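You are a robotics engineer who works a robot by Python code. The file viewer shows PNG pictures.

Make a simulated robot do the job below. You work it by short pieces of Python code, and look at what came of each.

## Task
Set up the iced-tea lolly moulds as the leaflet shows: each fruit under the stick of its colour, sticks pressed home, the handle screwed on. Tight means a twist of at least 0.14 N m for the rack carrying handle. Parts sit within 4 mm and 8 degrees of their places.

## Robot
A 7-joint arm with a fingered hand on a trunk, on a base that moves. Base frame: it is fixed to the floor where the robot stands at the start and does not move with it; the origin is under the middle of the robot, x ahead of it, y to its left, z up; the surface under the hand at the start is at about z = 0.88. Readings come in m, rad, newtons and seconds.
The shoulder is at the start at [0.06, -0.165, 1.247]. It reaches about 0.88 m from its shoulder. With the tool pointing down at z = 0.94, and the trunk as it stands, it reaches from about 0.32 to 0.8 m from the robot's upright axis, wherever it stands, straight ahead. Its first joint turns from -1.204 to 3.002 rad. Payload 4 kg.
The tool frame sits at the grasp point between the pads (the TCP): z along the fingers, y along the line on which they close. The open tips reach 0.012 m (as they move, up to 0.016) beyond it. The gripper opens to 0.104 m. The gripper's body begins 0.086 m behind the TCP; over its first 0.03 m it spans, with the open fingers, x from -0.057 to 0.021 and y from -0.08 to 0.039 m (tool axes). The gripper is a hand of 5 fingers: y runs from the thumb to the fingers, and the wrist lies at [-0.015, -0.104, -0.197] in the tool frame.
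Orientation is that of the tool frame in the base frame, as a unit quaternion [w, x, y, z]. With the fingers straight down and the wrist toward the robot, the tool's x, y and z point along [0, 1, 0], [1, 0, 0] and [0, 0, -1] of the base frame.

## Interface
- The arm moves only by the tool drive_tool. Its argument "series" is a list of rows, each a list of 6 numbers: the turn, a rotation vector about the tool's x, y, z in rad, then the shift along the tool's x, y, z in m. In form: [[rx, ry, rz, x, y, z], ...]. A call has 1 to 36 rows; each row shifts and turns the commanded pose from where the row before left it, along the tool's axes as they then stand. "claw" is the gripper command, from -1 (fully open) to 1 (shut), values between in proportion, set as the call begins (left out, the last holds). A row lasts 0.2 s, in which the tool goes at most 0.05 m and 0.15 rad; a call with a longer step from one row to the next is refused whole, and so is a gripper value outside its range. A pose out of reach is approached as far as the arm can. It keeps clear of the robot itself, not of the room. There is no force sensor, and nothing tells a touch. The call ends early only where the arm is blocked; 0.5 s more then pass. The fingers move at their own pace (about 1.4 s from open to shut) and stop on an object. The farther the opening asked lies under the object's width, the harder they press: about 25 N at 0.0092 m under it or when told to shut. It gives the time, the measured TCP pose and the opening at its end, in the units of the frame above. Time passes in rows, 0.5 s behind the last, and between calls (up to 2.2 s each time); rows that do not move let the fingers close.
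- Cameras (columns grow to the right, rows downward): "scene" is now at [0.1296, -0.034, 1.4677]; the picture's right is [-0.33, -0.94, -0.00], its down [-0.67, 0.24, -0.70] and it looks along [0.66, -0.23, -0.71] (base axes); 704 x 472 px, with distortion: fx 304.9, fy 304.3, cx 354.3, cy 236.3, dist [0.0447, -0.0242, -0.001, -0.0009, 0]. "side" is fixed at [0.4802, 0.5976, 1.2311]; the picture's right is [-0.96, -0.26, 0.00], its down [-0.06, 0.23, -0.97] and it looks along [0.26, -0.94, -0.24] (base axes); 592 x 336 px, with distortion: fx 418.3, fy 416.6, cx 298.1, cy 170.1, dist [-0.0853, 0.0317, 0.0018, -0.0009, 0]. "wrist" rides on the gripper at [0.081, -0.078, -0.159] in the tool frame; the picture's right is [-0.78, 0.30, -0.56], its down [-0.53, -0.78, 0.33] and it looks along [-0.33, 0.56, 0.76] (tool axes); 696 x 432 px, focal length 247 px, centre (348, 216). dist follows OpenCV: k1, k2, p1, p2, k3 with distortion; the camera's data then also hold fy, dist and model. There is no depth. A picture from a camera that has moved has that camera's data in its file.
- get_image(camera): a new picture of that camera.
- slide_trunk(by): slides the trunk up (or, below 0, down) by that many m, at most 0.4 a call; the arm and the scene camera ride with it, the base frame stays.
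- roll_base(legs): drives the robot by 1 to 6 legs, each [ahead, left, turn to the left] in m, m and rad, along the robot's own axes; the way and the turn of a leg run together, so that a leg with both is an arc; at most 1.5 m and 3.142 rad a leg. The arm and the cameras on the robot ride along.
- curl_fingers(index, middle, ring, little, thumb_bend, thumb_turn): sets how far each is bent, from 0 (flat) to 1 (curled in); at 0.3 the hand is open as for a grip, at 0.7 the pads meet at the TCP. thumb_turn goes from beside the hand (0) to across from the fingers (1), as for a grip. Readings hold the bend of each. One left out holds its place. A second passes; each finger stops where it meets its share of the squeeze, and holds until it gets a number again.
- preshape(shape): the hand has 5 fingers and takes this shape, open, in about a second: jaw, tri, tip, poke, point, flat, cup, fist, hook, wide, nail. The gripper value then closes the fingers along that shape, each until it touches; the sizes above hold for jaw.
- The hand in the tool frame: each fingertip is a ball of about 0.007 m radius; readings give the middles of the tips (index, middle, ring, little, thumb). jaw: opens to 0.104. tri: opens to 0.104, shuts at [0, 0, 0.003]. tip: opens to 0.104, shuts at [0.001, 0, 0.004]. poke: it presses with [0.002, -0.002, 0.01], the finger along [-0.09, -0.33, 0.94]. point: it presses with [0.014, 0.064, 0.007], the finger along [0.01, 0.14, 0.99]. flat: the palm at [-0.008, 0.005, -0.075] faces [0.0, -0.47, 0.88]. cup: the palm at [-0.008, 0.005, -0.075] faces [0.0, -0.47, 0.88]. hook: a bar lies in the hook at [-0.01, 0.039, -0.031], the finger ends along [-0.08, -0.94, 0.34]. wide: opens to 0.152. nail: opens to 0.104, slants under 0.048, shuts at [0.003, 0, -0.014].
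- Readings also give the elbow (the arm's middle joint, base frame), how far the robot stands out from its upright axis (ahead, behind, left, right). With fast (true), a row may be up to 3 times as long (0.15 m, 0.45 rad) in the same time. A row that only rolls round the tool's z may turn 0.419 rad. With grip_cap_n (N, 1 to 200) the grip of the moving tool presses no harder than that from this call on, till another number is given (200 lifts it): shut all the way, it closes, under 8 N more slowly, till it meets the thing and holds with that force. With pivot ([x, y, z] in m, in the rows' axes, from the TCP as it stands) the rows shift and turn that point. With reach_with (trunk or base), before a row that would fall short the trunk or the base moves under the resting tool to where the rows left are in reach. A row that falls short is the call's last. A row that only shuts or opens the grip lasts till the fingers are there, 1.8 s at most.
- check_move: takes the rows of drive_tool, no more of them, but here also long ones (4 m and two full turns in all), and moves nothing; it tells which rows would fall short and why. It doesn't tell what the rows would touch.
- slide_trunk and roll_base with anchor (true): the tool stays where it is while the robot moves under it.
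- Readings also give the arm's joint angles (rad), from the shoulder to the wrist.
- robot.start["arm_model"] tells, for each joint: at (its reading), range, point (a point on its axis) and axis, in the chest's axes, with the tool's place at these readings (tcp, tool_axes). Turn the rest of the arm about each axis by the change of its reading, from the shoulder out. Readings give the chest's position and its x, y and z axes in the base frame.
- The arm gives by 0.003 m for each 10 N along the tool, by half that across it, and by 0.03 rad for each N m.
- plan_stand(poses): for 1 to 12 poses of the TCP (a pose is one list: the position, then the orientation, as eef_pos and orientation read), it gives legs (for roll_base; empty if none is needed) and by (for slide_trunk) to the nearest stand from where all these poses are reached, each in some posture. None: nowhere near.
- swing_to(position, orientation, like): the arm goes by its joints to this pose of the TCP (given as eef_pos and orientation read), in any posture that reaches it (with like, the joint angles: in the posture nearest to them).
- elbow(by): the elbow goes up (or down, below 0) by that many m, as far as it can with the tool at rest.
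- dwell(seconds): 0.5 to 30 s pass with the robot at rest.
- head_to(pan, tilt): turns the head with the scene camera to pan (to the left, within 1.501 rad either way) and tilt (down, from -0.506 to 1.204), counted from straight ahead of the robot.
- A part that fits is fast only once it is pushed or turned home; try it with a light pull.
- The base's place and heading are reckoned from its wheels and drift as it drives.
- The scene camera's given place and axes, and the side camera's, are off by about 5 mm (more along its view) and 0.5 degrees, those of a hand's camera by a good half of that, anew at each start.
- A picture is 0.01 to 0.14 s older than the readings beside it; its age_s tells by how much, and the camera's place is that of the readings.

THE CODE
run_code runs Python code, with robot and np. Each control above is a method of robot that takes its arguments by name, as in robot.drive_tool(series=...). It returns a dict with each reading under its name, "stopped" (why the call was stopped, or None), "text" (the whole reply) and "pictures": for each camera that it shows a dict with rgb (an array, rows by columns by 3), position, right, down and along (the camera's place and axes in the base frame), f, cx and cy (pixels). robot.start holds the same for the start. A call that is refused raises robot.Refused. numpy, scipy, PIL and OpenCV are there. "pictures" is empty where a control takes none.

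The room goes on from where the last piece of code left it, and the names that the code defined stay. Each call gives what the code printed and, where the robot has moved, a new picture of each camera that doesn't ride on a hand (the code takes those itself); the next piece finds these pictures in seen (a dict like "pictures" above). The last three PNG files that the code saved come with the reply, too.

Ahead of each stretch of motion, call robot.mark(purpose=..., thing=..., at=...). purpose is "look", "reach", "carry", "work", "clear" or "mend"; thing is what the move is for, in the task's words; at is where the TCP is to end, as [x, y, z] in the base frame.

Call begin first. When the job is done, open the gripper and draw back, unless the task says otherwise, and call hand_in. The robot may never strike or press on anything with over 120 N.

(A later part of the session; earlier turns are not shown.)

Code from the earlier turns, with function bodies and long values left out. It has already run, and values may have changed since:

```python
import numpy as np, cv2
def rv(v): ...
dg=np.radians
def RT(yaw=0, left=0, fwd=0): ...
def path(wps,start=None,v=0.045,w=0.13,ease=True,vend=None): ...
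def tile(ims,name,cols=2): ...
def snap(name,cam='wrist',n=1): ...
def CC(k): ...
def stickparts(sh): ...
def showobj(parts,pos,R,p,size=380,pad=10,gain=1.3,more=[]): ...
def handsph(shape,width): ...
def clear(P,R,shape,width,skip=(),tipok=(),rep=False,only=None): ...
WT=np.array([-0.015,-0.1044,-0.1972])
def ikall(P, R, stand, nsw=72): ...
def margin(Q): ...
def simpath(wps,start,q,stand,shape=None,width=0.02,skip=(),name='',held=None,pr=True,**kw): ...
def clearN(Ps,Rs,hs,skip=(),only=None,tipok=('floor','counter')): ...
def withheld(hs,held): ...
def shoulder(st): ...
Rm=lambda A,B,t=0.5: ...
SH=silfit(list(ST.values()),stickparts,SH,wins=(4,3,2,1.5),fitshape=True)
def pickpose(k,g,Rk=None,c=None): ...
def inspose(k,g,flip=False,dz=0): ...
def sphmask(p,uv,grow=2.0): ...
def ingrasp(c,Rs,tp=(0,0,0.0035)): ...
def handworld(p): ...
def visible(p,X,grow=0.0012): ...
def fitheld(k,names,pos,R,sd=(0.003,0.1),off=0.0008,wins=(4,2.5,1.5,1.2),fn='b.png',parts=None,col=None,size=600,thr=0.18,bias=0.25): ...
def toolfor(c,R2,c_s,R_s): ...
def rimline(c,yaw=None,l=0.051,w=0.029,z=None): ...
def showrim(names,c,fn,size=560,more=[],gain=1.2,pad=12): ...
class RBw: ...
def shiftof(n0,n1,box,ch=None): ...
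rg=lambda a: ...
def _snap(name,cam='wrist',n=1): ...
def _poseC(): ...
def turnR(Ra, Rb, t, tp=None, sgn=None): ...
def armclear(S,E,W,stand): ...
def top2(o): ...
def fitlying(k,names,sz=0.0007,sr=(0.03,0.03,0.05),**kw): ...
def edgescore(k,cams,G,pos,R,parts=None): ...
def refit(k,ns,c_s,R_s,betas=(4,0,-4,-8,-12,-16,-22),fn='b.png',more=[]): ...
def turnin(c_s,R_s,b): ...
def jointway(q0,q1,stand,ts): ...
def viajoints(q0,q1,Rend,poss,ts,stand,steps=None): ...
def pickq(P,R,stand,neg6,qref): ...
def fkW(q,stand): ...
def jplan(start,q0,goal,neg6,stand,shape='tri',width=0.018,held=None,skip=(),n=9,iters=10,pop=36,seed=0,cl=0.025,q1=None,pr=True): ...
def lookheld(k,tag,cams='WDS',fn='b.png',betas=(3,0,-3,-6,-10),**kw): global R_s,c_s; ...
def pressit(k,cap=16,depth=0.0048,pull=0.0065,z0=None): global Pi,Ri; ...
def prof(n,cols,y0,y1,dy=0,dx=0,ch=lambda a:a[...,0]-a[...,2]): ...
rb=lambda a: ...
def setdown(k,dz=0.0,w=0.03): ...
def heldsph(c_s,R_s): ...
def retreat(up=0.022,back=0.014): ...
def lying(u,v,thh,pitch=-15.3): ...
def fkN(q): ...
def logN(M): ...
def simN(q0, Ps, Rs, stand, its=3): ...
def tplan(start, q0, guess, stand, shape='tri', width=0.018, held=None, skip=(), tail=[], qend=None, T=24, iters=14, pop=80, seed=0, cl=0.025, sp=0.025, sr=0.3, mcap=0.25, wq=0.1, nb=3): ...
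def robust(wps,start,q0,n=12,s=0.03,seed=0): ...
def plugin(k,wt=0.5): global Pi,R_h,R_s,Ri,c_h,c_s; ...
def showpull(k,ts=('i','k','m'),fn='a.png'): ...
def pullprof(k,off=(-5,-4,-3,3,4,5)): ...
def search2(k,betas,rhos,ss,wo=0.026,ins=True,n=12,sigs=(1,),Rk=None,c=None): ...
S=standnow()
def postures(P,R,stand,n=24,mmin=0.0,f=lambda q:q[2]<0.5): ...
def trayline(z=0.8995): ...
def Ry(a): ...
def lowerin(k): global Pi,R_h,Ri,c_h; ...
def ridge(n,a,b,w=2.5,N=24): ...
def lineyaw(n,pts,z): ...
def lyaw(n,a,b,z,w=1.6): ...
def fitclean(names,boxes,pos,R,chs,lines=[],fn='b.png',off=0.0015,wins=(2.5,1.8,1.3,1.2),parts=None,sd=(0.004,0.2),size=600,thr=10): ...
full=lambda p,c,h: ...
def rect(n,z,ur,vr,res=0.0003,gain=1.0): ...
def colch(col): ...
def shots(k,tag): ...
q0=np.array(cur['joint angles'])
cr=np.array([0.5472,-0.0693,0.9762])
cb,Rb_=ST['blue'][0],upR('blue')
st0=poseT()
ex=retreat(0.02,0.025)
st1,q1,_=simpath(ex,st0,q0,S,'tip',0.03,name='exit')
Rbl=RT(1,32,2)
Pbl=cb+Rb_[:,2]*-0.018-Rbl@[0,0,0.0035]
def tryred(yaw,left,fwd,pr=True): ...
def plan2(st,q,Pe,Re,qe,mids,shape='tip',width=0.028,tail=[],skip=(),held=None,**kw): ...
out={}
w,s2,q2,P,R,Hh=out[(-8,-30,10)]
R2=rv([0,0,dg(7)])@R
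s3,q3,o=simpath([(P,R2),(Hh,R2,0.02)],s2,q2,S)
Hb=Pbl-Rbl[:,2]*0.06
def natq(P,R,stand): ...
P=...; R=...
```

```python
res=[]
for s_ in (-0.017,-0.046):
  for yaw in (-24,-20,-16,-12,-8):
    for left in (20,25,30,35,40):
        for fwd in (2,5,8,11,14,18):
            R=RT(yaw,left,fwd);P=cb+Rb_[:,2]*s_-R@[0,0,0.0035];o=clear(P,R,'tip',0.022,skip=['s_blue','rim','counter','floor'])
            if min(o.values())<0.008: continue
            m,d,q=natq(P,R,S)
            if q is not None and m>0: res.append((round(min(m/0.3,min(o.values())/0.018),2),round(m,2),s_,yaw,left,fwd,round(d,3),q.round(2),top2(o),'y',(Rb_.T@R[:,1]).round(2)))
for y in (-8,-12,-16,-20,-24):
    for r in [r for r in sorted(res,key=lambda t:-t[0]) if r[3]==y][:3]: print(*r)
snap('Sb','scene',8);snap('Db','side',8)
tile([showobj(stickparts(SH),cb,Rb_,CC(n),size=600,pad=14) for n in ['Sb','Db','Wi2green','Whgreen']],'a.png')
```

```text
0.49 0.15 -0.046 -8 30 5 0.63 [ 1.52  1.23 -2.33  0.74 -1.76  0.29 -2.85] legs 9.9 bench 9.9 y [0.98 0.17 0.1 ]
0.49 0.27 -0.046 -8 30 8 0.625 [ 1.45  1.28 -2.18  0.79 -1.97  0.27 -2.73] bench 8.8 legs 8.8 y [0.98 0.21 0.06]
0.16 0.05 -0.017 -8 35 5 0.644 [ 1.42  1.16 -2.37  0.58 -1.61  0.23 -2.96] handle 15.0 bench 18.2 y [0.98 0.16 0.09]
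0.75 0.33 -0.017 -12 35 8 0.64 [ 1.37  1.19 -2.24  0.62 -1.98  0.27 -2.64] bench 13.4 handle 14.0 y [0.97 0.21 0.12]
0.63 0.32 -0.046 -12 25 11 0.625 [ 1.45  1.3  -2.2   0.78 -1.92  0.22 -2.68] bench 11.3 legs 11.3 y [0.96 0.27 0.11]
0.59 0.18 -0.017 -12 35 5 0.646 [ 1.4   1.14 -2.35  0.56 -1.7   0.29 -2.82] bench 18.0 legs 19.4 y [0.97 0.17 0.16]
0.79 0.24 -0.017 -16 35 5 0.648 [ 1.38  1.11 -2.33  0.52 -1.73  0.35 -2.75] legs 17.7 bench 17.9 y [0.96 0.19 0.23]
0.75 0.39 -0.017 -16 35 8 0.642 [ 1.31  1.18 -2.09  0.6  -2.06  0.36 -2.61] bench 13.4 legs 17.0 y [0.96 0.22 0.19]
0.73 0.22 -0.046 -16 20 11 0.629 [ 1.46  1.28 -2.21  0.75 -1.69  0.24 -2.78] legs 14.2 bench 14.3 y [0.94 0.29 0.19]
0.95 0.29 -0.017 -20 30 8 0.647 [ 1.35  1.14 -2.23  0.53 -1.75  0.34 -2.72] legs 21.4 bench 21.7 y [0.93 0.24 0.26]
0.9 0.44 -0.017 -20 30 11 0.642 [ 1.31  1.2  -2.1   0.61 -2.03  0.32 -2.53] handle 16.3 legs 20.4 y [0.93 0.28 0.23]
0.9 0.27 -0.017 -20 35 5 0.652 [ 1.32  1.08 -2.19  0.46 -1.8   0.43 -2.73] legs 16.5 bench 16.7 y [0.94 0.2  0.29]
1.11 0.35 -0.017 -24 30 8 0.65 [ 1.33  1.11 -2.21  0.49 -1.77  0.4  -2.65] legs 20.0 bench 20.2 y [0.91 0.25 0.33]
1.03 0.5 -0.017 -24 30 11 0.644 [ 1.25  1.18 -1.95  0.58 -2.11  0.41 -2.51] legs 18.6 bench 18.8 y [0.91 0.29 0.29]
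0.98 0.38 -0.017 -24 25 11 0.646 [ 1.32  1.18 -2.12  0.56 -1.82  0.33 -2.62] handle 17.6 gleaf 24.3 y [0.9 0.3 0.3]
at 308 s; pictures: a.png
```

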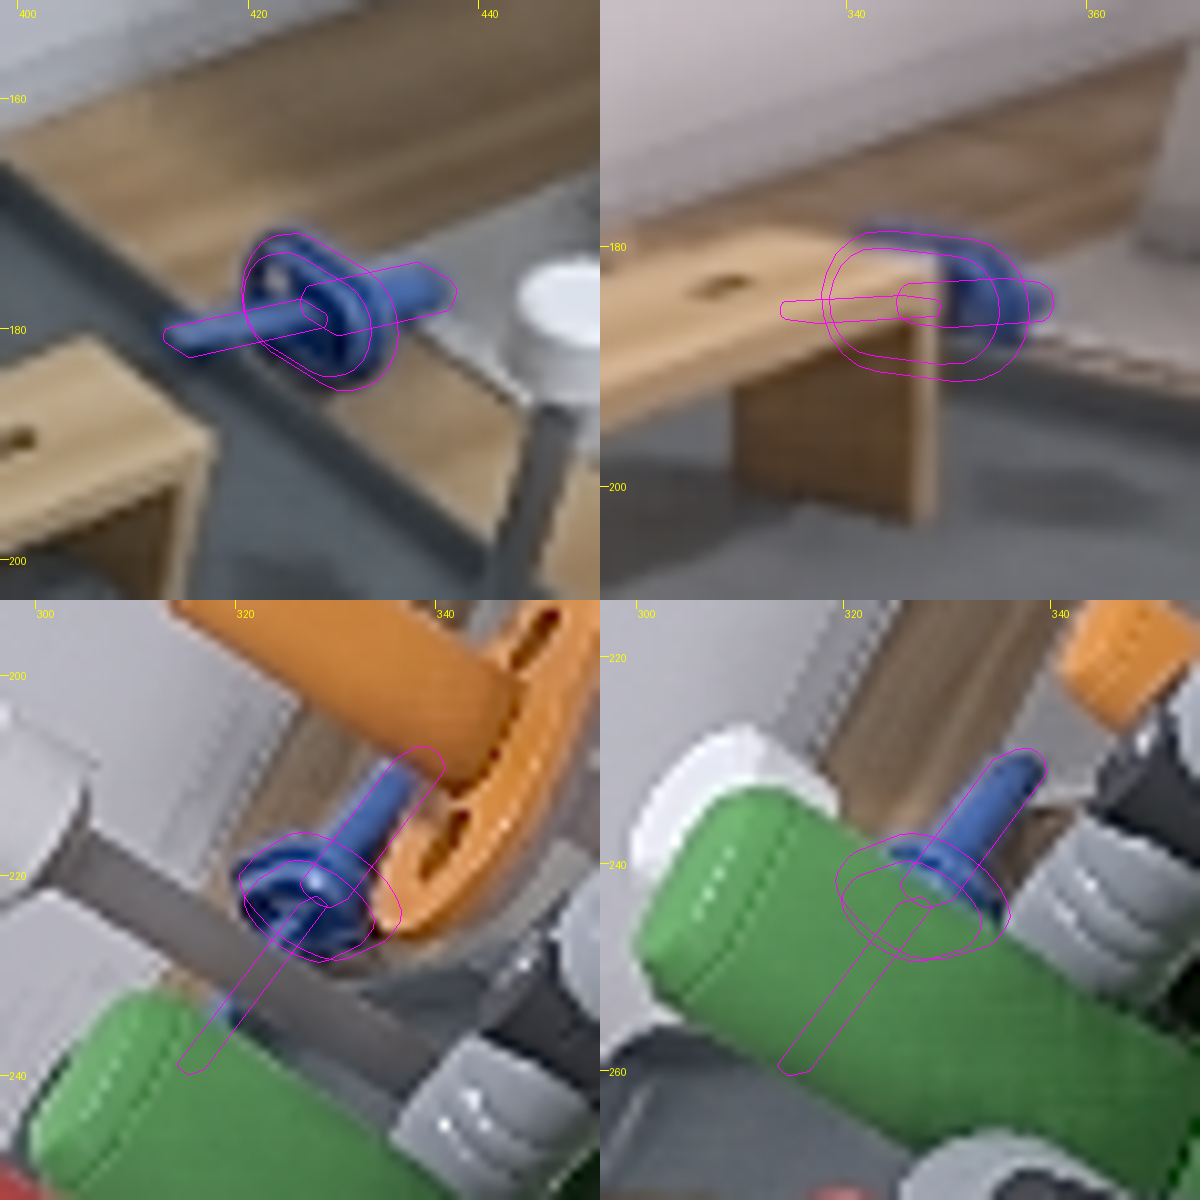

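```python
Rbl=RT(-12,35,7);Pbl=cb+Rb_[:,2]*-0.017-Rbl@[0,0,0.0035]
cB,RBh=Rbl.T@(cb-Pbl),Rbl.T@Rb_
gR=(1,65,-2,0.033);res=[]
def anyq(P,R,stand,lo=-7.2,hi=1.0):
    d,Q,E=ikall(P,R,stand,48)
    if not len(Q): return -1,d,None
    a,b=armclear(shoulder(stand),E,P+R@WT,stand);m=np.minimum.reduce([margin(Q),a*10,b*10]);tw=Q[:,4]+Q[:,6]+Q[:,2];ok=(Q[:,2]<0.3)&(tw<hi)&(tw>lo)&(E[:,2]>1.05)
    m=np.where(ok,m,-9);i=m.argmax();return m[i],d,Q[i]
print(lying(0.65,0,-90)[1].round(2),Rb_.round(2))
for u,v in [(0.66,-0.04),(0.66,0.05),(0.66,0.15),(0.56,0.04),(0.56,0.2),(0.85,0.05)]:
    for th in (-100,-85,-70,-55,-40):
        c,Rk=lying(u,v,th,-14.5)
        if u<0.6: c[2]-=0.004
        Rk2=Rk if Rk[2,1]*Rb_[2,1]>0 else Rk@rv([0,0,np.pi])
        P1,R1=toolfor(c,Rk2,cB,RBh);Rk3=Rk if Rk[2,1]>0 else Rk@rv([0,0,np.pi]);P2,R2=pickpose('blue',gR,Rk3,c)
        m1,d1,qa=natq(P1,R1,S);m2,d2,qb_=anyq(P2,R2,S,-5,1)
        o1=clear(P1,R1,'tip',0.022,skip=['floor','s_blue']);o2=clear(P2,R2,'tip',0.028,skip=['floor','s_blue','counter'])
        print(u,v,th,'m %.2f %.2f'%(m1,m2),None if qa is None else qa.round(1),None if qb_ is None else qb_.round(1),top2(o1),'|',top2(o2))
```

```text
[[ 1.    0.    0.  ]
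 [ 0.   -0.26 -0.96]
 [ 0.    0.96 -0.26]] [[ 1.    0.08  0.02]
 [ 0.03 -0.19 -0.98]
 [-0.07  0.98 -0.19]]
0.66 -0.04 -100 m 0.17 -1.00 [-0.8  2.2 -0.3  1.9 -2.7  0.9 -1.1] None counter 16.4 rim 19.3 | gleaf -26.6 handle -26.0
0.66 -0.04 -85 m -0.07 -1.00 [ 2.2  1.9 -2.6  1.9 -2.9  1.  -2.3] None rim 13.4 counter 16.4 | handle -9.6 gleaf -8.6
0.66 -0.04 -70 m 0.10 -1.00 [ 2.3  2.2 -2.5  1.9 -2.8  0.8 -2.9] None rim 9.7 counter 16.4 | handle -3.0 bench 8.7
0.66 -0.04 -55 m 0.19 -1.00 [ 1.8  2.  -2.2  1.8 -2.7  0.3 -2.8] None rim 7.8 rack 13.2 | bench -5.3 legs 5.8
0.66 -0.04 -40 m 0.01 -1.00 [ 1.3  1.9 -2.   1.7 -2.4 -0.1 -3. ] None s_green -6.2 s_red -5.5 | bench -11.4 legs 9.5
0.66 0.05 -100 m 0.25 -1.00 [-0.9  2.1  0.   2.  -2.6  1.2 -1.2] None counter 16.4 rim 18.5 | rim 0.1 handle 5.7
0.66 0.05 -85 m -0.03 -1.00 [-0.8  2.1 -0.2  2.1 -2.9  1.1 -1.2] None rim 12.7 counter 16.4 | rim 9.7 legs 23.5
0.66 0.05 -70 m -0.09 -1.00 [ 2.7  2.4 -2.7  2.1 -2.9  1.  -3. ] None rim 9.2 counter 16.4 | bench 9.6 legs 14.0
0.66 0.05 -55 m 0.05 -1.00 [ 2.2  2.1 -2.5  2.1 -2.8  0.7 -2.9] None rim 7.2 counter 16.4 | bench -4.5 rim 35.5
0.66 0.05 -40 m 0.04 -1.00 [ 1.8  2.  -2.3  2.  -2.6  0.3 -3. ] None rim 6.7 counter 16.4 | bench -11.4 rim 46.0
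0.66 0.15 -100 m 0.25 0.29 [ 1.7  1.2 -2.3  2.  -2.6  1.6 -1.5] [ 1.5  1.2 -2.2  0.9 -0.5  1.7 -0.3] counter 16.4 rim 17.7 | rim -0.6 bench 26.7
0.66 0.15 -85 m 0.14 0.15 [-1.   2.4  0.   2.1 -2.7  1.2 -1.1] [ 1.5  1.  -2.3  0.7 -0.6  1.9 -0.6] rim 12.0 counter 16.4 | rim 8.7 bench 9.3
0.66 0.15 -70 m -0.15 0.06 [-0.9  2.3 -0.1  2.2 -3.   1.1 -1.1] [ 1.5  0.9 -2.5  0.5 -0.5  1.9 -0.9] rim 8.5 counter 16.4 | bench 10.6 rim 21.1
0.66 0.15 -55 m -0.09 0.01 [-0.5  0.9  0.3  2.2 -3.   1.  -2.9] [ 1.4  0.8 -2.4  0.4 -0.7  2.  -1.1] rim 6.5 counter 16.4 | bench -3.7 rim 34.4
0.66 0.15 -40 m -0.06 0.05 [ 2.1  1.9 -2.6  2.2 -2.9  0.6 -2.7] [ 1.4  0.7 -2.4  0.5 -1.   2.  -1.2] rim 6.0 counter 16.4 | bench -11.1 rim 44.9
0.56 0.04 -100 m 0.11 0.24 [-0.9  2.4 -0.4  2.3 -2.8  1.2 -0.7] [ 1.5  1.5 -2.3  0.9 -0.7  1.8 -0.5] counter 12.4 packet 15.1 | cups -26.0 rack -20.5
0.56 0.04 -85 m -0.25 0.17 [-1.2  2.8 -0.6  2.3 -3.1  1.2 -0.1] [ 1.5  1.3 -2.4  0.8 -0.7  1.8 -0.7] packet 8.7 counter 12.4 | cups -24.7 rack -21.8
0.56 0.04 -70 m -0.07 0.13 [ 2.3  2.6 -2.5  2.3 -2.9  0.9 -3. ] [ 1.5  1.2 -2.3  0.8 -0.9  1.9 -0.9] packet 4.5 counter 12.4 | rack -26.7 cups -7.3
0.56 0.04 -55 m 0.05 0.16 [ 1.9  2.4 -2.4  2.2 -2.8  0.5 -3. ] [ 1.6  1.2 -2.4  0.9 -1.   1.8 -1.1] packet 2.4 counter 12.4 | rack -18.8 rim -2.9
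0.56 0.04 -40 m -0.04 0.18 [ 1.6  2.3 -2.2  2.1 -2.7  0.1 -3. ] [ 1.6  1.2 -2.3  1.  -1.2  1.8 -1.1] packet 1.9 counter 12.4 | rim -5.3 rack -0.5
0.56 0.2 -100 m 0.12 0.52 [ 1.6  1.1 -2.3  2.3 -2.6  1.9 -1.2] [ 0.9  1.5 -1.4  1.5 -0.8  1.5 -0.1] counter 12.4 rim 23.0 | packet 16.1 rack 19.0
0.56 0.2 -85 m -0.01 0.35 [ 1.6  1.1 -2.5  2.4 -2.9  1.8 -1.3] [ 1.2  1.4 -1.7  1.4 -0.9  1.7 -0.2] counter 12.4 rim 27.2 | rim 9.3 packet 11.7
0.56 0.2 -70 m -0.10 0.27 [-1.2  2.6 -0.1  2.5 -3.   1.5 -0.7] [ 1.5  1.3 -2.   1.3 -0.9  1.7 -0.4] counter 12.4 rim 32.8 | rim 2.1 bench 20.9
0.56 0.2 -55 m -2.50 0.23 [-1.5 -2.9 -0.6  2.5  0.1 -1.6 -3. ] [ 1.6  1.2 -2.2  1.3 -1.   1.8 -0.6] counter 12.4 rim 38.6 | rim -2.2 bench 5.3
0.56 0.2 -40 m -0.15 0.23 [ 2.2  2.4 -2.7  2.5 -2.9  0.7 -3.1] [ 1.6  1.  -2.3  1.3 -1.1  1.8 -0.7] counter 12.4 rim 44.4 | rim -4.0 bench 5.3
0.85 0.05 -100 m 0.40 -1.00 [ 1.5  1.  -2.1  1.2 -2.5  1.1 -1.9] None rings 6.8 bench 14.6 | wall -23.1 bench 1.5
0.85 0.05 -85 m 0.26 -1.00 [ 1.6  1.1 -2.2  1.4 -2.6  0.9 -1.9] None bench -0.2 rings 6.8 | wall -63.0 rings 1.3
0.85 0.05 -70 m 0.13 -1.00 [ 1.5  1.3 -2.   1.4 -2.7  0.7 -2.2] None bench -8.6 rings 7.0 | wall -95.4 rings -6.9
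0.85 0.05 -55 m 0.25 -1.00 [ 0.8  1.4 -1.2  1.4 -2.6  0.5 -2.7] None bench -13.1 rings 9.1 | wall -118.1 rings -6.9
0.85 0.05 -40 m 0.22 -1.00 [ 1.7  1.4 -2.3  1.4 -2.4  0.1 -2.8] None bench -13.1 rings 12.9 | wall -134.3 rings -6.9
at 308 s; pictures: none, as the robot has not moved
```

```python
res=[]
def layposes(u,v,th,g,dl=0):
    c,Rk=lying(u,v,th,-14.5)
    if u<0.6: c[2]-=0.004
    Rk2=Rk if Rk[2,1]*Rb_[2,1]>0 else Rk@rv([0,0,np.pi])
    P1,R1=toolfor(c,Rk2,cB,RBh);Rk3=Rk if Rk[2,1]>0 else Rk@rv([0,0,np.pi]);P2,R2=pickpose('blue',g,Rk3,c)
    return c,Rk,P1,R1,P2,R2
for u,v in [(0.68,0.05),(0.68,0.1),(0.68,0.15),(0.68,0.22),(0.56,0.17),(0.54,0.24),(0.85,0.1)]:
    for th in (-135,-120,-110,-100):
      for be in (70,85):
        c,Rk,P1,R1,P2,R2=layposes(u,v,th,(1,be,-2,0.03))
        o1=clear(P1,R1,'tip',0.022,skip=['floor','s_blue']);o2=clear(P2,R2,'tip',0.028,skip=['floor','s_blue','counter'])
        cl=min(min(o1.values()),min(o2.values()))
        if cl<0.004: continue
        m1,d1,qa=natq(P1,R1,S);m2,d2,qb_=anyq(P2,R2,S,-5,1)
        if min(m1,m2)>0.15: res.append((round(min(m1,m2),2),u,v,th,be,'m %.2f %.2f'%(m1,m2),qa.round(1),qb_.round(1),top2(o1),'|',top2(o2)))
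for r in sorted(res,key=lambda t:-t[0])[:22]: print(*r)
for be in (70,85):
    P,R=inspose('blue',(1,be,-2,0.03));print(be,clear(P,R,'tip',0.028,rep=True,skip=['s_blue']));postures(P,R,S,n=12,mmin=0.2,f=lambda q:q[2]<0.5 and q[5]<0)
```

```text
0.33 0.68 0.05 -135 70 m 0.33 0.46 [ 1.6  1.1 -2.2  1.6 -2.3  1.7 -1.4] [ 1.2  1.4 -1.8  0.9 -0.5  1.5  0. ] bench 4.9 counter 16.4 | handle 6.5 rim 6.5
0.33 0.68 0.05 -135 85 m 0.33 0.45 [ 1.6  1.1 -2.2  1.6 -2.3  1.7 -1.4] [ 1.4  1.4 -1.9  0.9 -0.7  1.6  0.3] bench 4.9 counter 16.4 | rim 10.2 handle 23.2
0.33 0.68 0.15 -110 70 m 0.33 0.38 [ 1.6  1.1 -2.2  1.9 -2.5  1.7 -1.4] [ 1.4  1.3 -2.   1.  -0.6  1.6 -0.1] bench 12.9 counter 16.4 | rim 12.1 bench 39.0
0.33 0.68 0.15 -110 85 m 0.33 0.39 [ 1.6  1.1 -2.2  1.9 -2.5  1.7 -1.4] [ 1.4  1.2 -1.9  1.1 -0.9  1.6  0.2] bench 12.9 counter 16.4 | rim 15.1 bench 35.3
0.32 0.68 0.1 -120 85 m 0.32 0.42 [ 1.6  1.1 -2.1  1.8 -2.4  1.7 -1.5] [ 1.5  1.3 -2.1  1.  -0.7  1.6  0.2] bench 9.0 counter 16.4 | rim 12.3 handle 28.2
0.31 0.68 0.1 -110 85 m 0.31 0.32 [ 1.6  1.2 -2.2  1.9 -2.5  1.6 -1.5] [ 1.5  1.2 -2.   0.9 -0.8  1.7  0.1] bench 12.3 counter 16.4 | rim 15.5 handle 33.2
0.31 0.68 0.22 -100 70 m 0.31 0.41 [ 1.6  0.9 -2.2  1.9 -2.5  1.7 -1.4] [ 1.5  1.2 -2.1  1.1 -0.6  1.6 -0.1] counter 16.4 bench 18.3 | rim 16.6 bench 27.0
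0.31 0.68 0.22 -100 85 m 0.31 0.42 [ 1.6  0.9 -2.2  1.9 -2.5  1.7 -1.4] [ 1.5  1.1 -2.   1.1 -0.9  1.6  0.2] counter 16.4 bench 18.3 | rim 18.9 bench 25.7
0.29 0.68 0.22 -110 70 m 0.29 0.50 [ 1.7  0.8 -2.3  1.8 -2.3  1.7 -1.3] [ 1.3  1.3 -1.8  1.2 -0.7  1.5  0.1] bench 13.6 counter 16.4 | rim 11.5 bench 39.7
0.29 0.68 0.22 -110 85 m 0.29 0.51 [ 1.7  0.8 -2.3  1.8 -2.3  1.7 -1.3] [ 1.6  1.2 -2.1  1.2 -0.8  1.5  0.4] bench 13.6 counter 16.4 | rim 14.4 bench 36.1
0.28 0.68 0.1 -135 70 m 0.28 0.47 [ 1.6  1.  -2.2  1.6 -2.2  1.7 -1.3] [ 1.   1.5 -1.5  1.1 -0.6  1.4  0.2] bench 5.3 counter 16.4 | rim 6.2 s_red 13.7
0.28 0.68 0.1 -135 85 m 0.28 0.54 [ 1.6  1.  -2.2  1.6 -2.2  1.7 -1.3] [ 1.2  1.4 -1.7  1.1 -0.8  1.5  0.5] bench 5.3 counter 16.4 | rim 9.7 s_red 40.1
0.28 0.68 0.15 -120 70 m 0.28 0.52 [ 1.7  1.  -2.3  1.8 -2.3  1.7 -1.3] [ 1.4  1.4 -2.   1.1 -0.6  1.5  0.1] bench 9.5 counter 16.4 | rim 8.6 handle 50.0
0.28 0.68 0.15 -120 85 m 0.28 0.49 [ 1.7  1.  -2.3  1.8 -2.3  1.7 -1.3] [ 1.5  1.3 -2.   1.1 -0.8  1.5  0.4] bench 9.5 counter 16.4 | rim 11.8 bench 46.3
0.27 0.68 0.15 -100 70 m 0.27 0.28 [ 1.7  1.1 -2.3  2.  -2.6  1.6 -1.5] [ 1.5  1.1 -2.2  0.8 -0.6  1.7 -0.3] counter 16.4 bench 17.5 | rim 17.2 bench 26.3
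0.27 0.68 0.15 -100 85 m 0.27 0.35 [ 1.7  1.1 -2.3  2.  -2.6  1.6 -1.5] [ 1.6  1.1 -2.1  1.  -0.8  1.7  0. ] counter 16.4 bench 17.5 | rim 19.5 bench 25.0
0.25 0.68 0.15 -135 70 m 0.25 0.57 [ 1.6  0.9 -2.2  1.6 -2.1  1.8 -1.2] [ 0.6  1.5 -1.1  1.3 -0.6  1.3  0.3] bench 5.8 counter 16.4 | rim 5.9 s_red 10.4
0.25 0.68 0.15 -135 85 m 0.25 0.62 [ 1.6  0.9 -2.2  1.6 -2.1  1.8 -1.2] [ 1.1  1.4 -1.4  1.3 -0.8  1.4  0.6] bench 5.8 counter 16.4 | rim 9.3 s_red 48.8
0.25 0.68 0.22 -135 70 m 0.25 0.85 [ 1.7  0.7 -2.3  1.6 -1.9  1.8 -1.1] [ 1.2  1.5 -1.7  1.5 -0.6  1.1  0.4] bench 6.4 counter 16.4 | rim 5.4 rack 45.9
0.25 0.68 0.22 -135 85 m 0.25 0.77 [ 1.7  0.7 -2.3  1.6 -1.9  1.8 -1.1] [ 1.3  1.4 -1.8  1.4 -0.8  1.2  0.8] bench 6.4 counter 16.4 | rim 8.7 bench 62.3
0.25 0.68 0.22 -120 70 m 0.25 0.66 [ 1.7  0.8 -2.2  1.7 -2.2  1.8 -1.2] [ 1.3  1.4 -1.8  1.3 -0.6  1.4  0.2] bench 10.2 counter 16.4 | rim 8.1 bench 52.1
0.25 0.68 0.22 -120 85 m 0.25 0.58 [ 1.7  0.8 -2.2  1.7 -2.2  1.8 -1.2] [ 1.4  1.3 -1.8  1.3 -0.9  1.4  0.5] bench 10.2 counter 16.4 | rim 11.2 bench 47.0
70 {'cups': np.float64(22.1), 's_green': np.float64(35.6), 'rack': np.float64(42.3), 's_orange': np.float64(64.1), 's_yellow': np.float64(76.8)}
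[ 0.92  2.24 -2.21  1.96 -0.97 -0.98 -1.97] m 0.32 arm 0.172 body 0.146 [ 0.16 -0.01  1.36]
[ 0.22  2.03 -1.93  1.96 -0.81 -1.33 -1.66] m 0.54 arm 0.160 body 0.167 [ 0.29 -0.01  1.38]
[-0.79  2.   -1.32  1.96 -0.57 -1.61 -1.32] m 0.36 arm 0.143 body 0.176 [0.42 0.02 1.33]
85 {'cups': np.float64(20.6), 'rack': np.float64(25.9), 's_green': np.float64(33.5), 's_orange': np.float64(64.4), 'counter': np.float64(74.9)}
[ 0.13  1.85 -1.92  1.85 -0.75 -1.64 -1.47] m 0.37 arm 0.150 body 0.178 [ 0.32 -0.02  1.32]
at 308 s; pictures: none, as the robot has not moved
```

```python
w,s2,q2,P,R,Hh=out[(-8,-28,18)]
R2=rv([0,0,dg(7)])@R
s3,q3,o=simpath([(P,R2),(Hh,R2,0.02)],s2,q2,S)
Hb=Pbl+np.array([0,0.012,0.045])
m,d,qe=natq(Hb,Rbl,S);print(m,d,qe,natq(Pbl,Rbl,S))
for p,r in jointway(q3,qe,S,[0.25,0.5,0.75]): print(p.round(3),r[:,2].round(2),r[:,1].round(2))
best=None
for seed in (0,1):
    wb=plan2(s3,q3,Hb,Rbl,qe,[(0.6,-0.07,1.08),(0.68,-0.07,1.08),(0.76,-0.11,1.04)],tail=[(Pbl,Rbl)],seed=seed,iters=18,wq=0.2)
    s4,q4,o=simpath(wb+[(Pbl,Rbl)],s3,q3,S,'tip',0.024,name='blue')
```

```text
rows 4 ikerr 0.0mm jm 0.38 arm 0.138 body 0.154 dq 0.07 q [-0.07  2.18 -1.57  1.59 -1.84 -1.2  -1.92] E [0.33 0.03 1.43] {}
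0.29665611308519324 0.6231676345897689 [ 1.5224  1.297  -2.1234  0.8032 -2.1266  0.4435 -2.7053] (np.float64(0.2901981528640203), np.float64(0.6420503350845407), array([ 1.3698,  1.1782, -2.2355,  0.6041, -1.9074,  0.2816, -2.7118]))
[ 0.55  -0.158  0.946] [ 0.31  0.18 -0.93] [ 0.94 -0.19  0.28]
[ 0.609 -0.19   0.864] [ 0.21 -0.07 -0.97] [ 0.96 -0.16  0.22]
[ 0.71  -0.196  0.853] [ 0.1  -0.32 -0.94] [ 0.98 -0.12  0.15]
tplan cost 3.454 qend [ 0.81  1.19 -1.01  0.6  -2.32  0.47 -3.02] margin -0.02 path [[0.589, -0.069, 1.058], [0.635, -0.062, 1.056], [0.68, -0.057, 1.056], [0.72, -0.059, 1.059], [0.767, -0.09, 1.04], [0.794, -0.12, 1.02], [0.812, -0.156, 0.989], [0.817, -0.195, 0.949]]
blue       rows 18 ikerr 217.3mm jm 0.02 arm 0.110 body 0.122 dq 0.63 q [-1.13  2.2  -0.29  0.76 -0.75 -0.06 -2.98] E [0.49 0.09 1.31] {'rim': 1.5, 's_blue': 2.7, 's_red': 11.6}
tplan cost 1.512 qend [ 1.3   1.19 -2.07  0.6  -1.96  0.31 -2.75] margin 0.25 path [[0.564, -0.103, 1.083], [0.59, -0.111, 1.084], [0.62, -0.096, 1.07], [0.65, -0.073, 1.06], [0.693, -0.08, 1.043], [0.728, -0.101, 1.034], [0.772, -0.142, 1.004], [0.817, -0.195, 0.949]]
blue       rows 23 ikerr 0.0mm jm 0.23 arm 0.044 body 0.142 dq 0.49 q [ 1.25  1.2  -1.97  0.6  -2.    0.33 -2.77] E [0.45 0.04 1.2 ] {'rim': 1.5, 's_blue': 2.7, 'bench': 15.0}
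at 308 s; pictures: none, as the robot has not moved
```

```python
cands=[]
for seed in (2,3,4,5):
    wb=plan2(s3,q3,Hb,Rbl,qe,[(0.59,-0.10,1.085),(0.65,-0.075,1.06),(0.74,-0.10,1.035)],tail=[(Pbl,Rbl)],seed=seed,iters=24,wq=0.2)
    s4,q4,o=simpath(wb+[(Pbl,Rbl)],s3,q3,S,'tip',0.024,name='blue');cands.append((wb,o))
```

```text
tplan cost 2.817 qend [ 1.01  1.21 -1.45  0.6  -2.17  0.41 -2.9 ] margin 0.10 path [[0.587, -0.106, 1.065], [0.627, -0.117, 1.061], [0.665, -0.11, 1.041], [0.701, -0.122, 1.036], [0.743, -0.136, 1.034], [0.779, -0.151, 1.017], [0.803, -0.169, 0.989], [0.817, -0.195, 0.949]]
blue       rows 17 ikerr 0.0mm jm 0.04 arm 0.041 body 0.146 dq 0.69 q [ 0.9   1.2  -1.23  0.6  -2.24  0.44 -2.96] E [0.44 0.04 1.17] {'rim': 1.5, 's_blue': 2.7, 'bench': 15.0}
tplan cost 2.000 qend [ 1.26  1.2  -2.    0.6  -1.99  0.32 -2.77] margin 0.18 path [[0.574, -0.113, 1.068], [0.603, -0.117, 1.077], [0.635, -0.087, 1.078], [0.67, -0.08, 1.082], [0.714, -0.091, 1.071], [0.756, -0.118, 1.034], [0.79, -0.153, 0.992], [0.817, -0.195, 0.949]]
blue       rows 20 ikerr 0.0mm jm 0.18 arm 0.043 body 0.143 dq 0.59 q [ 1.18  1.21 -1.82  0.6  -2.05  0.35 -2.81] E [0.45 0.04 1.19] {'rim': 1.5, 's_blue': 2.7, 'bench': 15.0}
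tplan cost 1.550 qend [ 1.27  1.2  -2.02  0.6  -1.98  0.32 -2.76] margin 0.24 path [[0.624, -0.103, 1.056], [0.667, -0.099, 1.042], [0.675, -0.064, 1.016], [0.681, -0.056, 1.012], [0.718, -0.071, 1.019], [0.769, -0.105, 1.013], [0.804, -0.147, 0.99], [0.817, -0.195, 0.949]]
blue       rows 23 ikerr 0.0mm jm 0.21 arm 0.044 body 0.148 dq 0.43 q [ 1.22  1.2  -1.91  0.6  -2.02  0.34 -2.79] E [0.45 0.04 1.2 ] {'rim': 1.5, 's_blue': 2.7, 's_red': 14.5}
tplan cost 1.576 qend [ 1.28  1.19 -2.04  0.6  -1.98  0.31 -2.76] margin 0.25 path [[0.573, -0.085, 1.076], [0.611, -0.081, 1.072], [0.653, -0.063, 1.046], [0.685, -0.071, 1.043], [0.711, -0.086, 1.054], [0.734, -0.111, 1.05], [0.769, -0.146, 1.015], [0.817, -0.195, 0.949]]
blue       rows 22 ikerr 0.0mm jm 0.21 arm 0.044 body 0.156 dq 0.55 q [ 1.22  1.2  -1.89  0.6  -2.03  0.34 -2.79] E [0.45 0.04 1.2 ] {'rim': 1.5, 's_blue': 2.7, 'bench': 15.0}
at 308 s; pictures: none, as the robot has not moved
```

```python
postures(st1[0],st1[1],S,n=36,mmin=0.1,f=lambda q:q[2]<0.5 and q[5]<0)
d,Q,E=ikall(st1[0],st1[1],S,72);ok=(Q[:,2]<0)&(Q[:,5]<0)
for q1t in (0.47,0.9,1.3):
    i=np.argmin(np.abs(Q[:,0]-q1t)+9*~ok);qs=Q[i];print('start',qs.round(2),E[i].round(3))
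    for a in [(-8,-28,18),(-8,0,10),(-12,20,8)]:
        R=RT(*a);P=cr+[0,0,0.04]-R@[0,0,0.0035];Hh=P-R[:,2]*0.03
        w=[(np.array([0.445,-0.068,1.058]),Rm(st1[1],R,0.2),0.03),(np.array([0.49,-0.072,1.075]),Rm(st1[1],R,0.7)),(Hh,R),(P,R,0.012)]
        s2_,q2_,o=simpath(w,st1,qs,S,name=str(a))
        R2=rv([0,0,dg(7)])@R
        w2=[(P,R2),(Hh,R2,0.02),(np.array([0.66,-0.07,1.07]),Rm(R2,Rbl,0.6)),(np.array([0.77,-0.13,1.02]),Rbl),(Hb,Rbl),(Pbl,Rbl)]
        simpath(w2,s2_,q2_,S,name='    blue')
```

```text
[ 0.81  2.04 -2.44  2.02 -1.15 -1.56 -1.75] m 0.13 arm 0.190 body 0.165 [ 0.22 -0.03  1.33]
[ 0.56  1.93 -2.31  2.02 -1.06 -1.7  -1.68] m 0.25 arm 0.186 body 0.173 [ 0.27 -0.03  1.33]
[ 0.19  1.85 -2.05  2.02 -0.96 -1.83 -1.6 ] m 0.18 arm 0.182 body 0.178 [ 0.31 -0.02  1.32]
start [ 0.39  1.89 -2.2   2.02 -1.01 -1.76 -1.64] [ 0.289 -0.028  1.327]
(-8, -28, 18) rows 14 ikerr 0.0mm jm 0.28 arm 0.138 body 0.147 dq 0.10 q [-0.11  2.17 -1.52  1.7  -1.67 -1.1  -2.02] E [0.34 0.03 1.42] {}
    blue   rows 16 ikerr 217.4mm jm 0.02 arm 0.136 body 0.120 dq 0.25 q [-1.13  2.2  -0.29  0.76 -0.75 -0.06 -2.98] E [0.49 0.09 1.31] {}
(-8, 0, 10) rows 18 ikerr 0.0mm jm 0.08 arm 0.163 body 0.123 dq 0.09 q [-0.36  2.41 -1.34  1.94 -1.36 -0.84 -2.49] E [0.39 0.1  1.47] {}
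    blue   rows 13 ikerr 217.4mm jm 0.02 arm 0.136 body 0.117 dq 0.29 q [-1.13  2.2  -0.29  0.76 -0.75 -0.06 -2.98] E [0.49 0.09 1.31] {}
(-12, 20, 8) rows 20 ikerr 67.6mm jm 0.02 arm 0.166 body 0.112 dq 0.16 q [-0.58  2.55 -1.19  2.13 -0.77 -0.79 -2.98] E [0.44 0.15 1.47] {}
    blue   rows 15 ikerr 217.6mm jm 0.02 arm 0.136 body 0.119 dq 0.21 q [-1.13  2.2  -0.29  0.76 -0.75 -0.06 -2.98] E [0.49 0.09 1.31] {}
start [ 0.9   2.09 -2.47  2.02 -1.19 -1.49 -1.78] [ 0.196 -0.028  1.334]
(-8, -28, 18) rows 14 ikerr 0.0mm jm 0.16 arm 0.141 body 0.140 dq 0.12 q [ 0.23  2.17 -1.62  1.7  -1.87 -0.9  -1.98] E [0.28 0.01 1.42] {}
    blue   rows 16 ikerr 18.3mm jm 0.02 arm 0.039 body 0.133 dq 0.44 q [ 0.77  1.18 -0.91  0.6  -2.35  0.49 -2.98] E [0.43 0.04 1.15] {}
(-8, 0, 10) rows 18 ikerr 0.0mm jm 0.12 arm 0.165 body 0.121 dq 0.11 q [ 0.01  2.36 -1.39  1.94 -1.49 -0.55 -2.56] E [0.31 0.06 1.48] {}
    blue   rows 13 ikerr 217.4mm jm 0.02 arm 0.136 body 0.117 dq 0.36 q [-1.13  2.2  -0.29  0.76 -0.75 -0.06 -2.98] E [0.49 0.09 1.31] {}
(-12, 20, 8) rows 20 ikerr 67.5mm jm 0.02 arm 0.166 body 0.107 dq 0.16 q [-0.58  2.55 -1.19  2.13 -0.77 -0.79 -2.98] E [0.44 0.15 1.47] {}
    blue   rows 15 ikerr 217.6mm jm 0.02 arm 0.136 body 0.119 dq 0.21 q [-1.13  2.2  -0.29  0.76 -0.75 -0.06 -2.98] E [0.49 0.09 1.31] {}
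start [ 1.31  2.44 -2.49  2.02 -1.42 -1.05 -1.9 ] [0.067 0.007 1.296]
(-8, -28, 18) rows 14 ikerr 0.0mm jm 0.10 arm 0.142 body 0.118 dq 0.12 q [ 0.57  2.19 -1.72  1.7  -2.11 -0.71 -1.86] E [ 0.22 -0.    1.4 ] {}
    blue   rows 16 ikerr 189.5mm jm 0.02 arm 0.112 body 0.139 dq 0.34 q [-1.13  2.04  0.09  0.77 -2.07  0.13 -2.08] E [0.47 0.05 1.3 ] {}
(-8, 0, 10) rows 18 ikerr 0.0mm jm 0.08 arm 0.165 body 0.115 dq 0.11 q [ 0.5   2.31 -1.5   1.94 -1.79 -0.19 -2.49] E [0.22 0.02 1.44] {}
    blue   rows 13 ikerr 13.9mm jm 0.02 arm 0.040 body 0.128 dq 0.46 q [ 0.78  1.18 -0.94  0.6  -2.34  0.48 -2.98] E [0.43 0.04 1.16] {}
(-12, 20, 8) rows 20 ikerr 67.5mm jm 0.02 arm 0.166 body 0.107 dq 0.26 q [-0.58  2.55 -1.19  2.13 -0.77 -0.79 -2.98] E [0.44 0.15 1.47] {}
    blue   rows 15 ikerr 217.6mm jm 0.02 arm 0.136 body 0.119 dq 0.21 q [-1.13  2.2  -0.29  0.76 -0.75 -0.06 -2.98] E [0.49 0.09 1.31] {}
at 308 s; pictures: none, as the robot has not moved
```

```python
hs=handsph('tip',0.028)
def swingchk(qa,qb,n=25,pr=True,held=None):
    jw=jointway(qa,qb,S,np.linspace(0,1,n));Ps=np.array([p for p,r in jw]);Rs=np.array([r for p,r in jw]);m=clearN(Ps,Rs,withheld(hs,held))
    a,b=Ps[0],Ps[-1];d=(b-a)/np.linalg.norm(b-a);dev=np.linalg.norm((Ps-a)-np.outer((Ps-a)@d,d),axis=1).max();L=np.linalg.norm(np.diff(Ps,axis=0),axis=1).sum()
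    return m.min(),Ps[:,2].min()-min(a[2],b[2]),dev,L,Ps
res=[]
w,s2,q2,P,R,Hh=out[(-8,-28,18)];R2=rv([0,0,dg(7)])@R
for up in (0.03,0.06):
  s3,q3,o=simpath([(P,R2),(P-R[:,2]*up,R2,0.02)],s2,q2,S,pr=False)
  for Pe in [(0.70,-0.08,1.10),(0.75,-0.12,1.06),(0.76,-0.12,1.12),(0.80,-0.16,1.02),(0.80,-0.16,1.08),(0.78,-0.15,1.16)]:
    d,Q,E=ikall(np.array(Pe),Rbl,S,72);ok=(Q[:,2]<0.3)&(Q[:,4]+Q[:,6]+Q[:,2]<-3.5)&(margin(Q)>0.15)&(Q[:,0]>0.3)
    for q in Q[ok]:
        m,sink,dev,L,Ps=swingchk(q3,q)
        if m<0.012 or sink<-0.045: continue
        s4,q4,o=simpath([(Hb,Rbl),(Pbl,Rbl)],(np.array(Pe),Rbl),q,S,pr=False)
        res.append((round(o[:,8].min(),2),up,Pe,q.round(2),'cl %.3f sink %.3f dev %.3f L %.2f'%(m,sink,dev,L),q4.round(2)))
for r in sorted(res,key=lambda t:-t[0])[:12]: print(*r)
```

```text
at 308 s; pictures: none, as the robot has not moved
```

```python
w,s2,q2,P,R,Hh=out[(-8,-28,18)];R2=rv([0,0,dg(7)])@R
s3,q3,o=simpath([(P,R2),(Hh,R2,0.02)],s2,q2,S,pr=False)
for wb,o in cands: robust(wb+[(Pbl,Rbl)],s3,q3)
wb,o=cands[2]
rows,Q,RR=path(wb+[(Pbl,Rbl)],start=s3)
for p,r,oo in zip(Q,RR,o): print(p.round(3),r[:,2].round(2),r[:,1].round(2),oo[:7].round(2),oo[11:].round(2))
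```

```text
robust q range [-2.    3.03  0.96 -0.17 -1.68  0.36 -3.81 -1.1 ] [-1.86  3.29  1.34  0.37 -1.32  0.45 -3.08 -0.81]
robust q range [-1.99  3.18 -1.76 -0.27 -2.43 -0.51 -0.48 -1.  ] [-1.93  3.55 -1.43  0.44 -2.1  -0.33  0.21 -0.85]
robust q range [-1.99  3.21 -1.78 -0.2  -2.31 -0.5  -0.56 -1.01] [-1.94  3.55 -1.39  0.44 -2.06 -0.33  0.17 -0.83]
robust q range [-1.99  3.22 -1.77 -0.27 -3.18 -0.56 -3.8  -1.04] [-1.77  3.61  1.3   0.49 -1.32  0.42  0.03 -0.84]
[ 0.552 -0.088  1.05 ] [ 0.26  0.45 -0.86] [ 0.97 -0.13  0.22] [-0.13  2.18 -1.5   1.52 -1.91 -1.18 -1.82] [0.34 0.03 1.43]
[ 0.584 -0.097  1.058] [ 0.13  0.46 -0.88] [ 0.99 -0.06  0.12] [-0.25  2.17 -1.35  1.35 -2.05 -1.18 -1.61] [0.37 0.04 1.42]
[ 0.611 -0.102  1.059] [ 0.01  0.45 -0.89] [1.   0.02 0.02] [-0.4   2.14 -1.2   1.16 -2.18 -1.22 -1.43] [0.39 0.04 1.4 ]
[ 0.637 -0.105  1.056] [-0.11  0.44 -0.89] [ 0.99  0.11 -0.07] [-0.57  2.08 -1.02  0.94 -2.31 -1.3  -1.29] [0.41 0.04 1.37]
[ 0.655 -0.104  1.051] [-0.2   0.38 -0.9 ] [ 0.97  0.2  -0.13] [-0.75  2.06 -0.86  0.78 -2.4  -1.36 -1.23] [0.43 0.04 1.35]
[ 0.667 -0.099  1.043] [-0.27  0.29 -0.92] [ 0.94  0.28 -0.19] [-0.86  2.09 -0.77  0.72 -2.45 -1.36 -1.26] [0.45 0.05 1.34]
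[ 0.672 -0.09   1.034] [-0.26  0.18 -0.95] [ 0.93  0.32 -0.19] [-0.8   2.17 -0.81  0.88 -2.46 -1.22 -1.38] [0.45 0.06 1.36]
[ 0.675 -0.077  1.025] [-0.23  0.06 -0.97] [ 0.91  0.36 -0.2 ] [-0.74  2.24 -0.83  1.05 -2.47 -1.06 -1.51] [0.46 0.08 1.39]
[ 0.676 -0.067  1.018] [-0.17 -0.04 -0.98] [ 0.91  0.38 -0.17] [-0.65  2.29 -0.85  1.22 -2.45 -0.88 -1.65] [0.45 0.09 1.41]
[ 0.676 -0.06   1.012] [-0.09 -0.14 -0.99] [ 0.9   0.41 -0.14] [-0.56  2.31 -0.85  1.37 -2.43 -0.69 -1.8 ] [0.43 0.09 1.43]
[ 0.678 -0.057  1.011] [ 0.   -0.22 -0.98] [ 0.9   0.43 -0.1 ] [-0.43  2.29 -0.85  1.49 -2.4  -0.52 -1.97] [0.41 0.08 1.44]
[ 0.68  -0.056  1.012] [ 0.11 -0.29 -0.95] [ 0.89  0.45 -0.03] [-0.25  2.23 -0.87  1.58 -2.38 -0.35 -2.16] [0.38 0.05 1.44]
[ 0.685 -0.057  1.013] [ 0.22 -0.33 -0.92] [0.89 0.46 0.04] [ 0.    2.13 -0.94  1.65 -2.37 -0.19 -2.37] [0.33 0.02 1.42]
[ 0.698 -0.062  1.017] [ 0.33 -0.36 -0.87] [0.87 0.47 0.13] [ 0.33  2.02 -1.08  1.67 -2.38 -0.07 -2.55] [ 0.3  -0.01  1.38]
[ 0.72  -0.072  1.019] [ 0.43 -0.38 -0.82] [0.86 0.46 0.23] [ 0.76  1.91 -1.33  1.63 -2.44  0.01 -2.67] [ 0.27 -0.03  1.32]
[ 0.753 -0.093  1.016] [ 0.49 -0.39 -0.78] [0.85 0.4  0.33] [ 1.19  1.81 -1.63  1.51 -2.52  0.04 -2.68] [ 0.28 -0.04  1.27]
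[ 0.782 -0.118  1.008] [ 0.46 -0.42 -0.78] [0.88 0.3  0.37] [ 1.45  1.72 -1.84  1.36 -2.57  0.09 -2.58] [ 0.3  -0.03  1.25]
[ 0.798 -0.137  0.997] [ 0.38 -0.45 -0.81] [0.92 0.19 0.34] [ 1.45  1.64 -1.85  1.26 -2.51  0.17 -2.56] [ 0.33 -0.03  1.24]
[ 0.807 -0.153  0.986] [ 0.28 -0.49 -0.82] [0.96 0.08 0.28] [ 1.41  1.56 -1.83  1.16 -2.41  0.28 -2.62] [ 0.36 -0.02  1.24]
[ 0.812 -0.171  0.973] [ 0.17 -0.54 -0.83] [ 0.98 -0.01  0.21] [ 1.41  1.47 -1.84  1.04 -2.32  0.38 -2.68] [ 0.38 -0.01  1.24]
[ 0.817 -0.189  0.958] [ 0.05 -0.57 -0.82] [ 0.99 -0.1   0.13] [ 1.39  1.37 -1.86  0.88 -2.22  0.45 -2.74] [0.41 0.01 1.23]
[ 0.817 -0.202  0.928] [ 0.   -0.58 -0.81] [ 0.99 -0.14  0.1 ] [ 1.31  1.27 -1.9   0.72 -2.12  0.41 -2.76] [0.44 0.03 1.21]
[ 0.817 -0.207  0.904] [ 0.   -0.58 -0.81] [ 0.99 -0.14  0.1 ] [ 1.22  1.2  -1.91  0.6  -2.02  0.34 -2.79] [0.45 0.04 1.2 ]
at 308 s; pictures: none, as the robot has not moved
```

```python
for a in [(-98,-20,0),(-98,0,0),(-98,-15,-20),(-98,10,-15)]:
    R=RT(*a);P=cr+[0,0,0.04]-R@[0,0,0.0035];print(a,clear(P,R,'tip',0.03,rep=True,skip=['s_red']));postures(P,R,S,n=18,mmin=0.15,f=lambda q:q[2]<0.5 and -4.5<q[4]+q[6]<0)
# backwards from the blue grasp: which postures lead there calmly
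qbl=natq(Pbl,Rbl,S)[2]
for a in [(-98,-20,0),(-98,0,0),(-98,-15,-20),(-8,20,0),(-8,0,0),(-8,20,-15)]:
    R=RT(*a);P=cr+[0,0,0.04]-R@[0,0,0.0035];Hh=P-R[:,2]*0.03
    w=[(Hb,Rbl),(np.array([0.77,-0.13,1.02]),Rm(Rbl,R,0.2)),(np.array([0.66,-0.07,1.07]),Rm(Rbl,R,0.6)),(Hh,R),(P,R)]
    simpath(w,(Pbl,Rbl),qbl,S,name=str(a))
```

```text
(-98, -20, 0) {'s_green': np.float64(21.8), 'cups': np.float64(32.1), 's_orange': np.float64(38.4), 'rack': np.float64(64.6), 's_yellow': np.float64(115.3)}
[ 1.86  2.15 -1.88  2.13 -2.46  1.6  -1.04] m 0.38 arm 0.156 body 0.157 [ 0.17 -0.03  1.19]
[ 2.32  2.27 -2.07  2.13 -2.65  1.78 -1.3 ] m 0.21 arm 0.139 body 0.143 [ 0.18 -0.    1.1 ]
[ 1.3   2.1  -1.59  2.13 -2.32  1.39 -0.81] m 0.38 arm 0.166 body 0.162 [ 0.18 -0.03  1.29]
[ 0.74  2.14 -1.29  2.13 -2.23  1.15 -0.6 ] m 0.38 arm 0.174 body 0.158 [ 0.22 -0.02  1.38]
[ 0.27  2.26 -1.09  2.13 -2.19  0.9  -0.38] m 0.31 arm 0.182 body 0.145 [0.27 0.02 1.44]
[-0.1   2.41 -1.    2.13 -2.23  0.65 -0.11] m 0.16 arm 0.188 body 0.127 [0.34 0.08 1.49]
(-98, 0, 0) {'cups': np.float64(31.7), 's_orange': np.float64(36.9), 's_green': np.float64(44.4), 'rack': np.float64(64.2), 'handle': np.float64(111.8)}
[ 1.19  1.93 -1.41  1.93 -2.09  1.64 -1.08] m 0.36 arm 0.177 body 0.174 [ 0.24 -0.04  1.29]
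[ 0.53  2.03 -1.01  1.93 -1.91  1.38 -0.95] m 0.53 arm 0.185 body 0.167 [ 0.27 -0.02  1.37]
[ 0.1   2.2  -0.85  1.93 -1.75  1.09 -0.87] m 0.36 arm 0.193 body 0.150 [0.31 0.03 1.44]
[-0.21  2.39 -0.83  1.93 -1.58  0.8  -0.84] m 0.17 arm 0.198 body 0.131 [0.37 0.09 1.48]
(-98, -15, -20) {'s_orange': np.float64(23.2), 'cups': np.float64(24.6), 's_green': np.float64(26.4), 'rack': np.float64(57.1), 's_yellow': np.float64(102.6)}
[ 1.66  2.16 -1.67  1.93 -1.98  1.39 -1.29] m 0.41 arm 0.164 body 0.156 [ 0.16 -0.03  1.23]
[ 2.14  2.21 -1.85  1.93 -2.16  1.65 -1.43] m 0.35 arm 0.148 body 0.151 [ 0.17 -0.02  1.14]
[ 1.16  2.16 -1.46  1.93 -1.82  1.11 -1.19] m 0.40 arm 0.173 body 0.156 [ 0.17 -0.03  1.32]
[ 0.69  2.22 -1.28  1.93 -1.66  0.82 -1.13] m 0.35 arm 0.181 body 0.150 [ 0.21 -0.01  1.4 ]
[ 0.28  2.31 -1.18  1.93 -1.47  0.53 -1.13] m 0.25 arm 0.187 body 0.139 [0.26 0.03 1.46]
(-98, 10, -15) {'s_orange': np.float64(24.5), 'cups': np.float64(25.8), 's_green': np.float64(51.8), 'rack': np.float64(58.3), 'handle': np.float64(102.2)}
[ 1.76  1.87 -1.73  1.68 -1.97  1.85 -1.4 ] m 0.16 arm 0.162 body 0.178 [ 0.26 -0.04  1.23]
[ 0.93  1.9  -1.18  1.68 -1.73  1.59 -1.33] m 0.42 arm 0.179 body 0.176 [ 0.27 -0.03  1.31]
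[ 0.36  2.03 -0.9   1.68 -1.5   1.32 -1.32] m 0.53 arm 0.186 body 0.166 [ 0.29 -0.01  1.38]
[-0.01  2.2  -0.82  1.68 -1.26  1.06 -1.37] m 0.36 arm 0.192 body 0.151 [0.33 0.03 1.44]
[-0.29  2.37 -0.85  1.68 -0.94  0.82 -1.52] m 0.19 arm 0.188 body 0.136 [0.38 0.09 1.47]
(-98, -20, 0) rows 17 ikerr 0.0mm jm 0.22 arm 0.063 body 0.148 dq 0.22 q [ 2.19  2.23 -2.03  2.13 -2.58  1.73 -1.21] E [ 0.17 -0.01  1.13] {}
(-98, 0, 0) rows 16 ikerr 3.6mm jm 0.02 arm 0.063 body 0.170 dq 0.25 q [ 2.15  1.99 -2.04  1.93 -2.38  1.94 -1.31] E [ 0.24 -0.03  1.18] {}
(-98, -15, -20) rows 17 ikerr 0.0mm jm 0.24 arm 0.064 body 0.148 dq 0.21 q [ 2.26  2.24 -1.89  1.93 -2.21  1.71 -1.47] E [ 0.18 -0.01  1.12] {}
(-8, 20, 0) rows 12 ikerr 1.5mm jm 0.02 arm 0.061 body 0.141 dq 0.21 q [ 2.04  2.3  -1.86  2.07 -2.25  1.21 -2.98] E [ 0.14 -0.01  1.15] {}
(-8, 0, 0) rows 12 ikerr 29.0mm jm 0.02 arm 0.061 body 0.143 dq 0.20 q [ 1.85  2.28 -1.74  1.87 -1.75  1.02 -2.98] E [ 0.13 -0.02  1.19] {}
(-8, 20, -15) rows 11 ikerr 0.0mm jm 0.04 arm 0.063 body 0.160 dq 0.22 q [ 2.13  2.12 -1.91  1.94 -2.2   1.51 -2.96] E [ 0.2  -0.03  1.16] {}
at 308 s; pictures: none, as the robot has not moved
```

```python
Rr=RT(-98,-15,-5);Pr=cr+[0,0,0.039]-Rr@[0,0,0.0035];Hr=Pr-Rr[:,2]*0.03
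qr=pickq(Hr,Rr,S,False,np.array([1.3,2.1,-1.59,2.13,-2.32,1.39,-0.81]));print(qr)
for p,r in jointway(q1,qr,S,[0.25,0.5,0.75]): print(p.round(3),r[:,2].round(2),r[:,1].round(2))
cands=[]
for seed in (0,1,2):
    w=plan2(st1,q1,Hr,Rr,qr,[(0.43,-0.07,1.05),(0.47,-0.07,1.075),(0.51,-0.07,1.08)],tail=[(Pr,Rr)],seed=seed,iters=18)
    s2,q2,o=simpath(ex+w+[(Pr,Rr,0.012)],st0,q0,S,'tip',0.028,name='red');robust(ex+w+[(Pr,Rr,0.012)],st0,q0);cands.append((w,o))
```

```text
[ 1.3928  2.1313 -1.5006  2.077  -2.1416  1.4718 -1.041 ]
[0.535 0.035 0.948] [ 0.8   0.57 -0.18] [ 0.44 -0.77 -0.47]
[0.569 0.105 0.931] [ 0.49  0.77 -0.41] [ 0.46 -0.62 -0.63]
[0.572 0.054 0.951] [ 0.29  0.57 -0.77] [ 0.3  -0.82 -0.49]
tplan cost 1.503 qend [ 0.6   2.17 -1.19  2.06 -2.03  1.03 -0.74] margin 0.15 path [[0.431, -0.106, 1.016], [0.429, -0.119, 1.024], [0.438, -0.115, 1.04], [0.464, -0.106, 1.053], [0.49, -0.105, 1.054], [0.513, -0.106, 1.053], [0.529, -0.095, 1.05], [0.538, -0.071, 1.047]]
red        rows 34 ikerr 0.0mm jm 0.15 arm 0.163 body 0.125 dq 0.27 q [ 0.54  2.18 -1.17  2.06 -2.02  1.   -0.72] E [ 0.24 -0.    1.41] {'s_green': 4.6, 's_red': 5.2, 'cups': 9.0}
robust q range [ 2.17 -0.26 -3.23  1.62 -4.81 -0.88  1.98 -2.27] [ 2.3   0.3  -2.63  1.65 -3.89 -0.29  2.42 -1.58]
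tplan cost 1.425 qend [ 0.75  2.14 -1.26  2.06 -2.05  1.11 -0.79] margin 0.15 path [[0.432, -0.098, 1.028], [0.437, -0.111, 1.042], [0.459, -0.112, 1.057], [0.491, -0.109, 1.063], [0.512, -0.109, 1.059], [0.522, -0.108, 1.056], [0.53, -0.095, 1.052], [0.538, -0.071, 1.047]]
red        rows 33 ikerr 0.0mm jm 0.15 arm 0.162 body 0.125 dq 0.39 q [ 0.73  2.14 -1.25  2.06 -2.05  1.11 -0.78] E [ 0.22 -0.02  1.38] {'s_green': 4.6, 's_red': 5.2, 'cups': 8.6}
robust q range [ 1.7   0.59 -2.09  1.62  1.05 -1.45 -4.08 -2.4 ] [ 1.86  0.64 -1.85  1.65  1.17 -1.27 -4.01 -2.34]
tplan cost 1.301 qend [ 0.96  2.11 -1.36  2.06 -2.1   1.22 -0.85] margin 0.26 path [[0.432, -0.094, 1.03], [0.443, -0.107, 1.046], [0.477, -0.114, 1.064], [0.531, -0.119, 1.074], [0.572, -0.125, 1.074], [0.587, -0.123, 1.07], [0.573, -0.104, 1.061], [0.538, -0.071, 1.047]]
red        rows 34 ikerr 0.0mm jm 0.26 arm 0.162 body 0.139 dq 0.35 q [ 0.91  2.12 -1.34  2.06 -2.09  1.2  -0.84] E [ 0.21 -0.02  1.35] {'s_green': 4.6, 's_red': 5.2, 'cups': 8.5}
robust q range [ 2.07 -0.74 -3.86  1.62  0.78  0.29 -2.66 -1.3 ] [ 2.2  -0.56 -3.58  1.65  1.18  0.48 -2.42 -1.02]
at 308 s; pictures: none, as the robot has not moved
```

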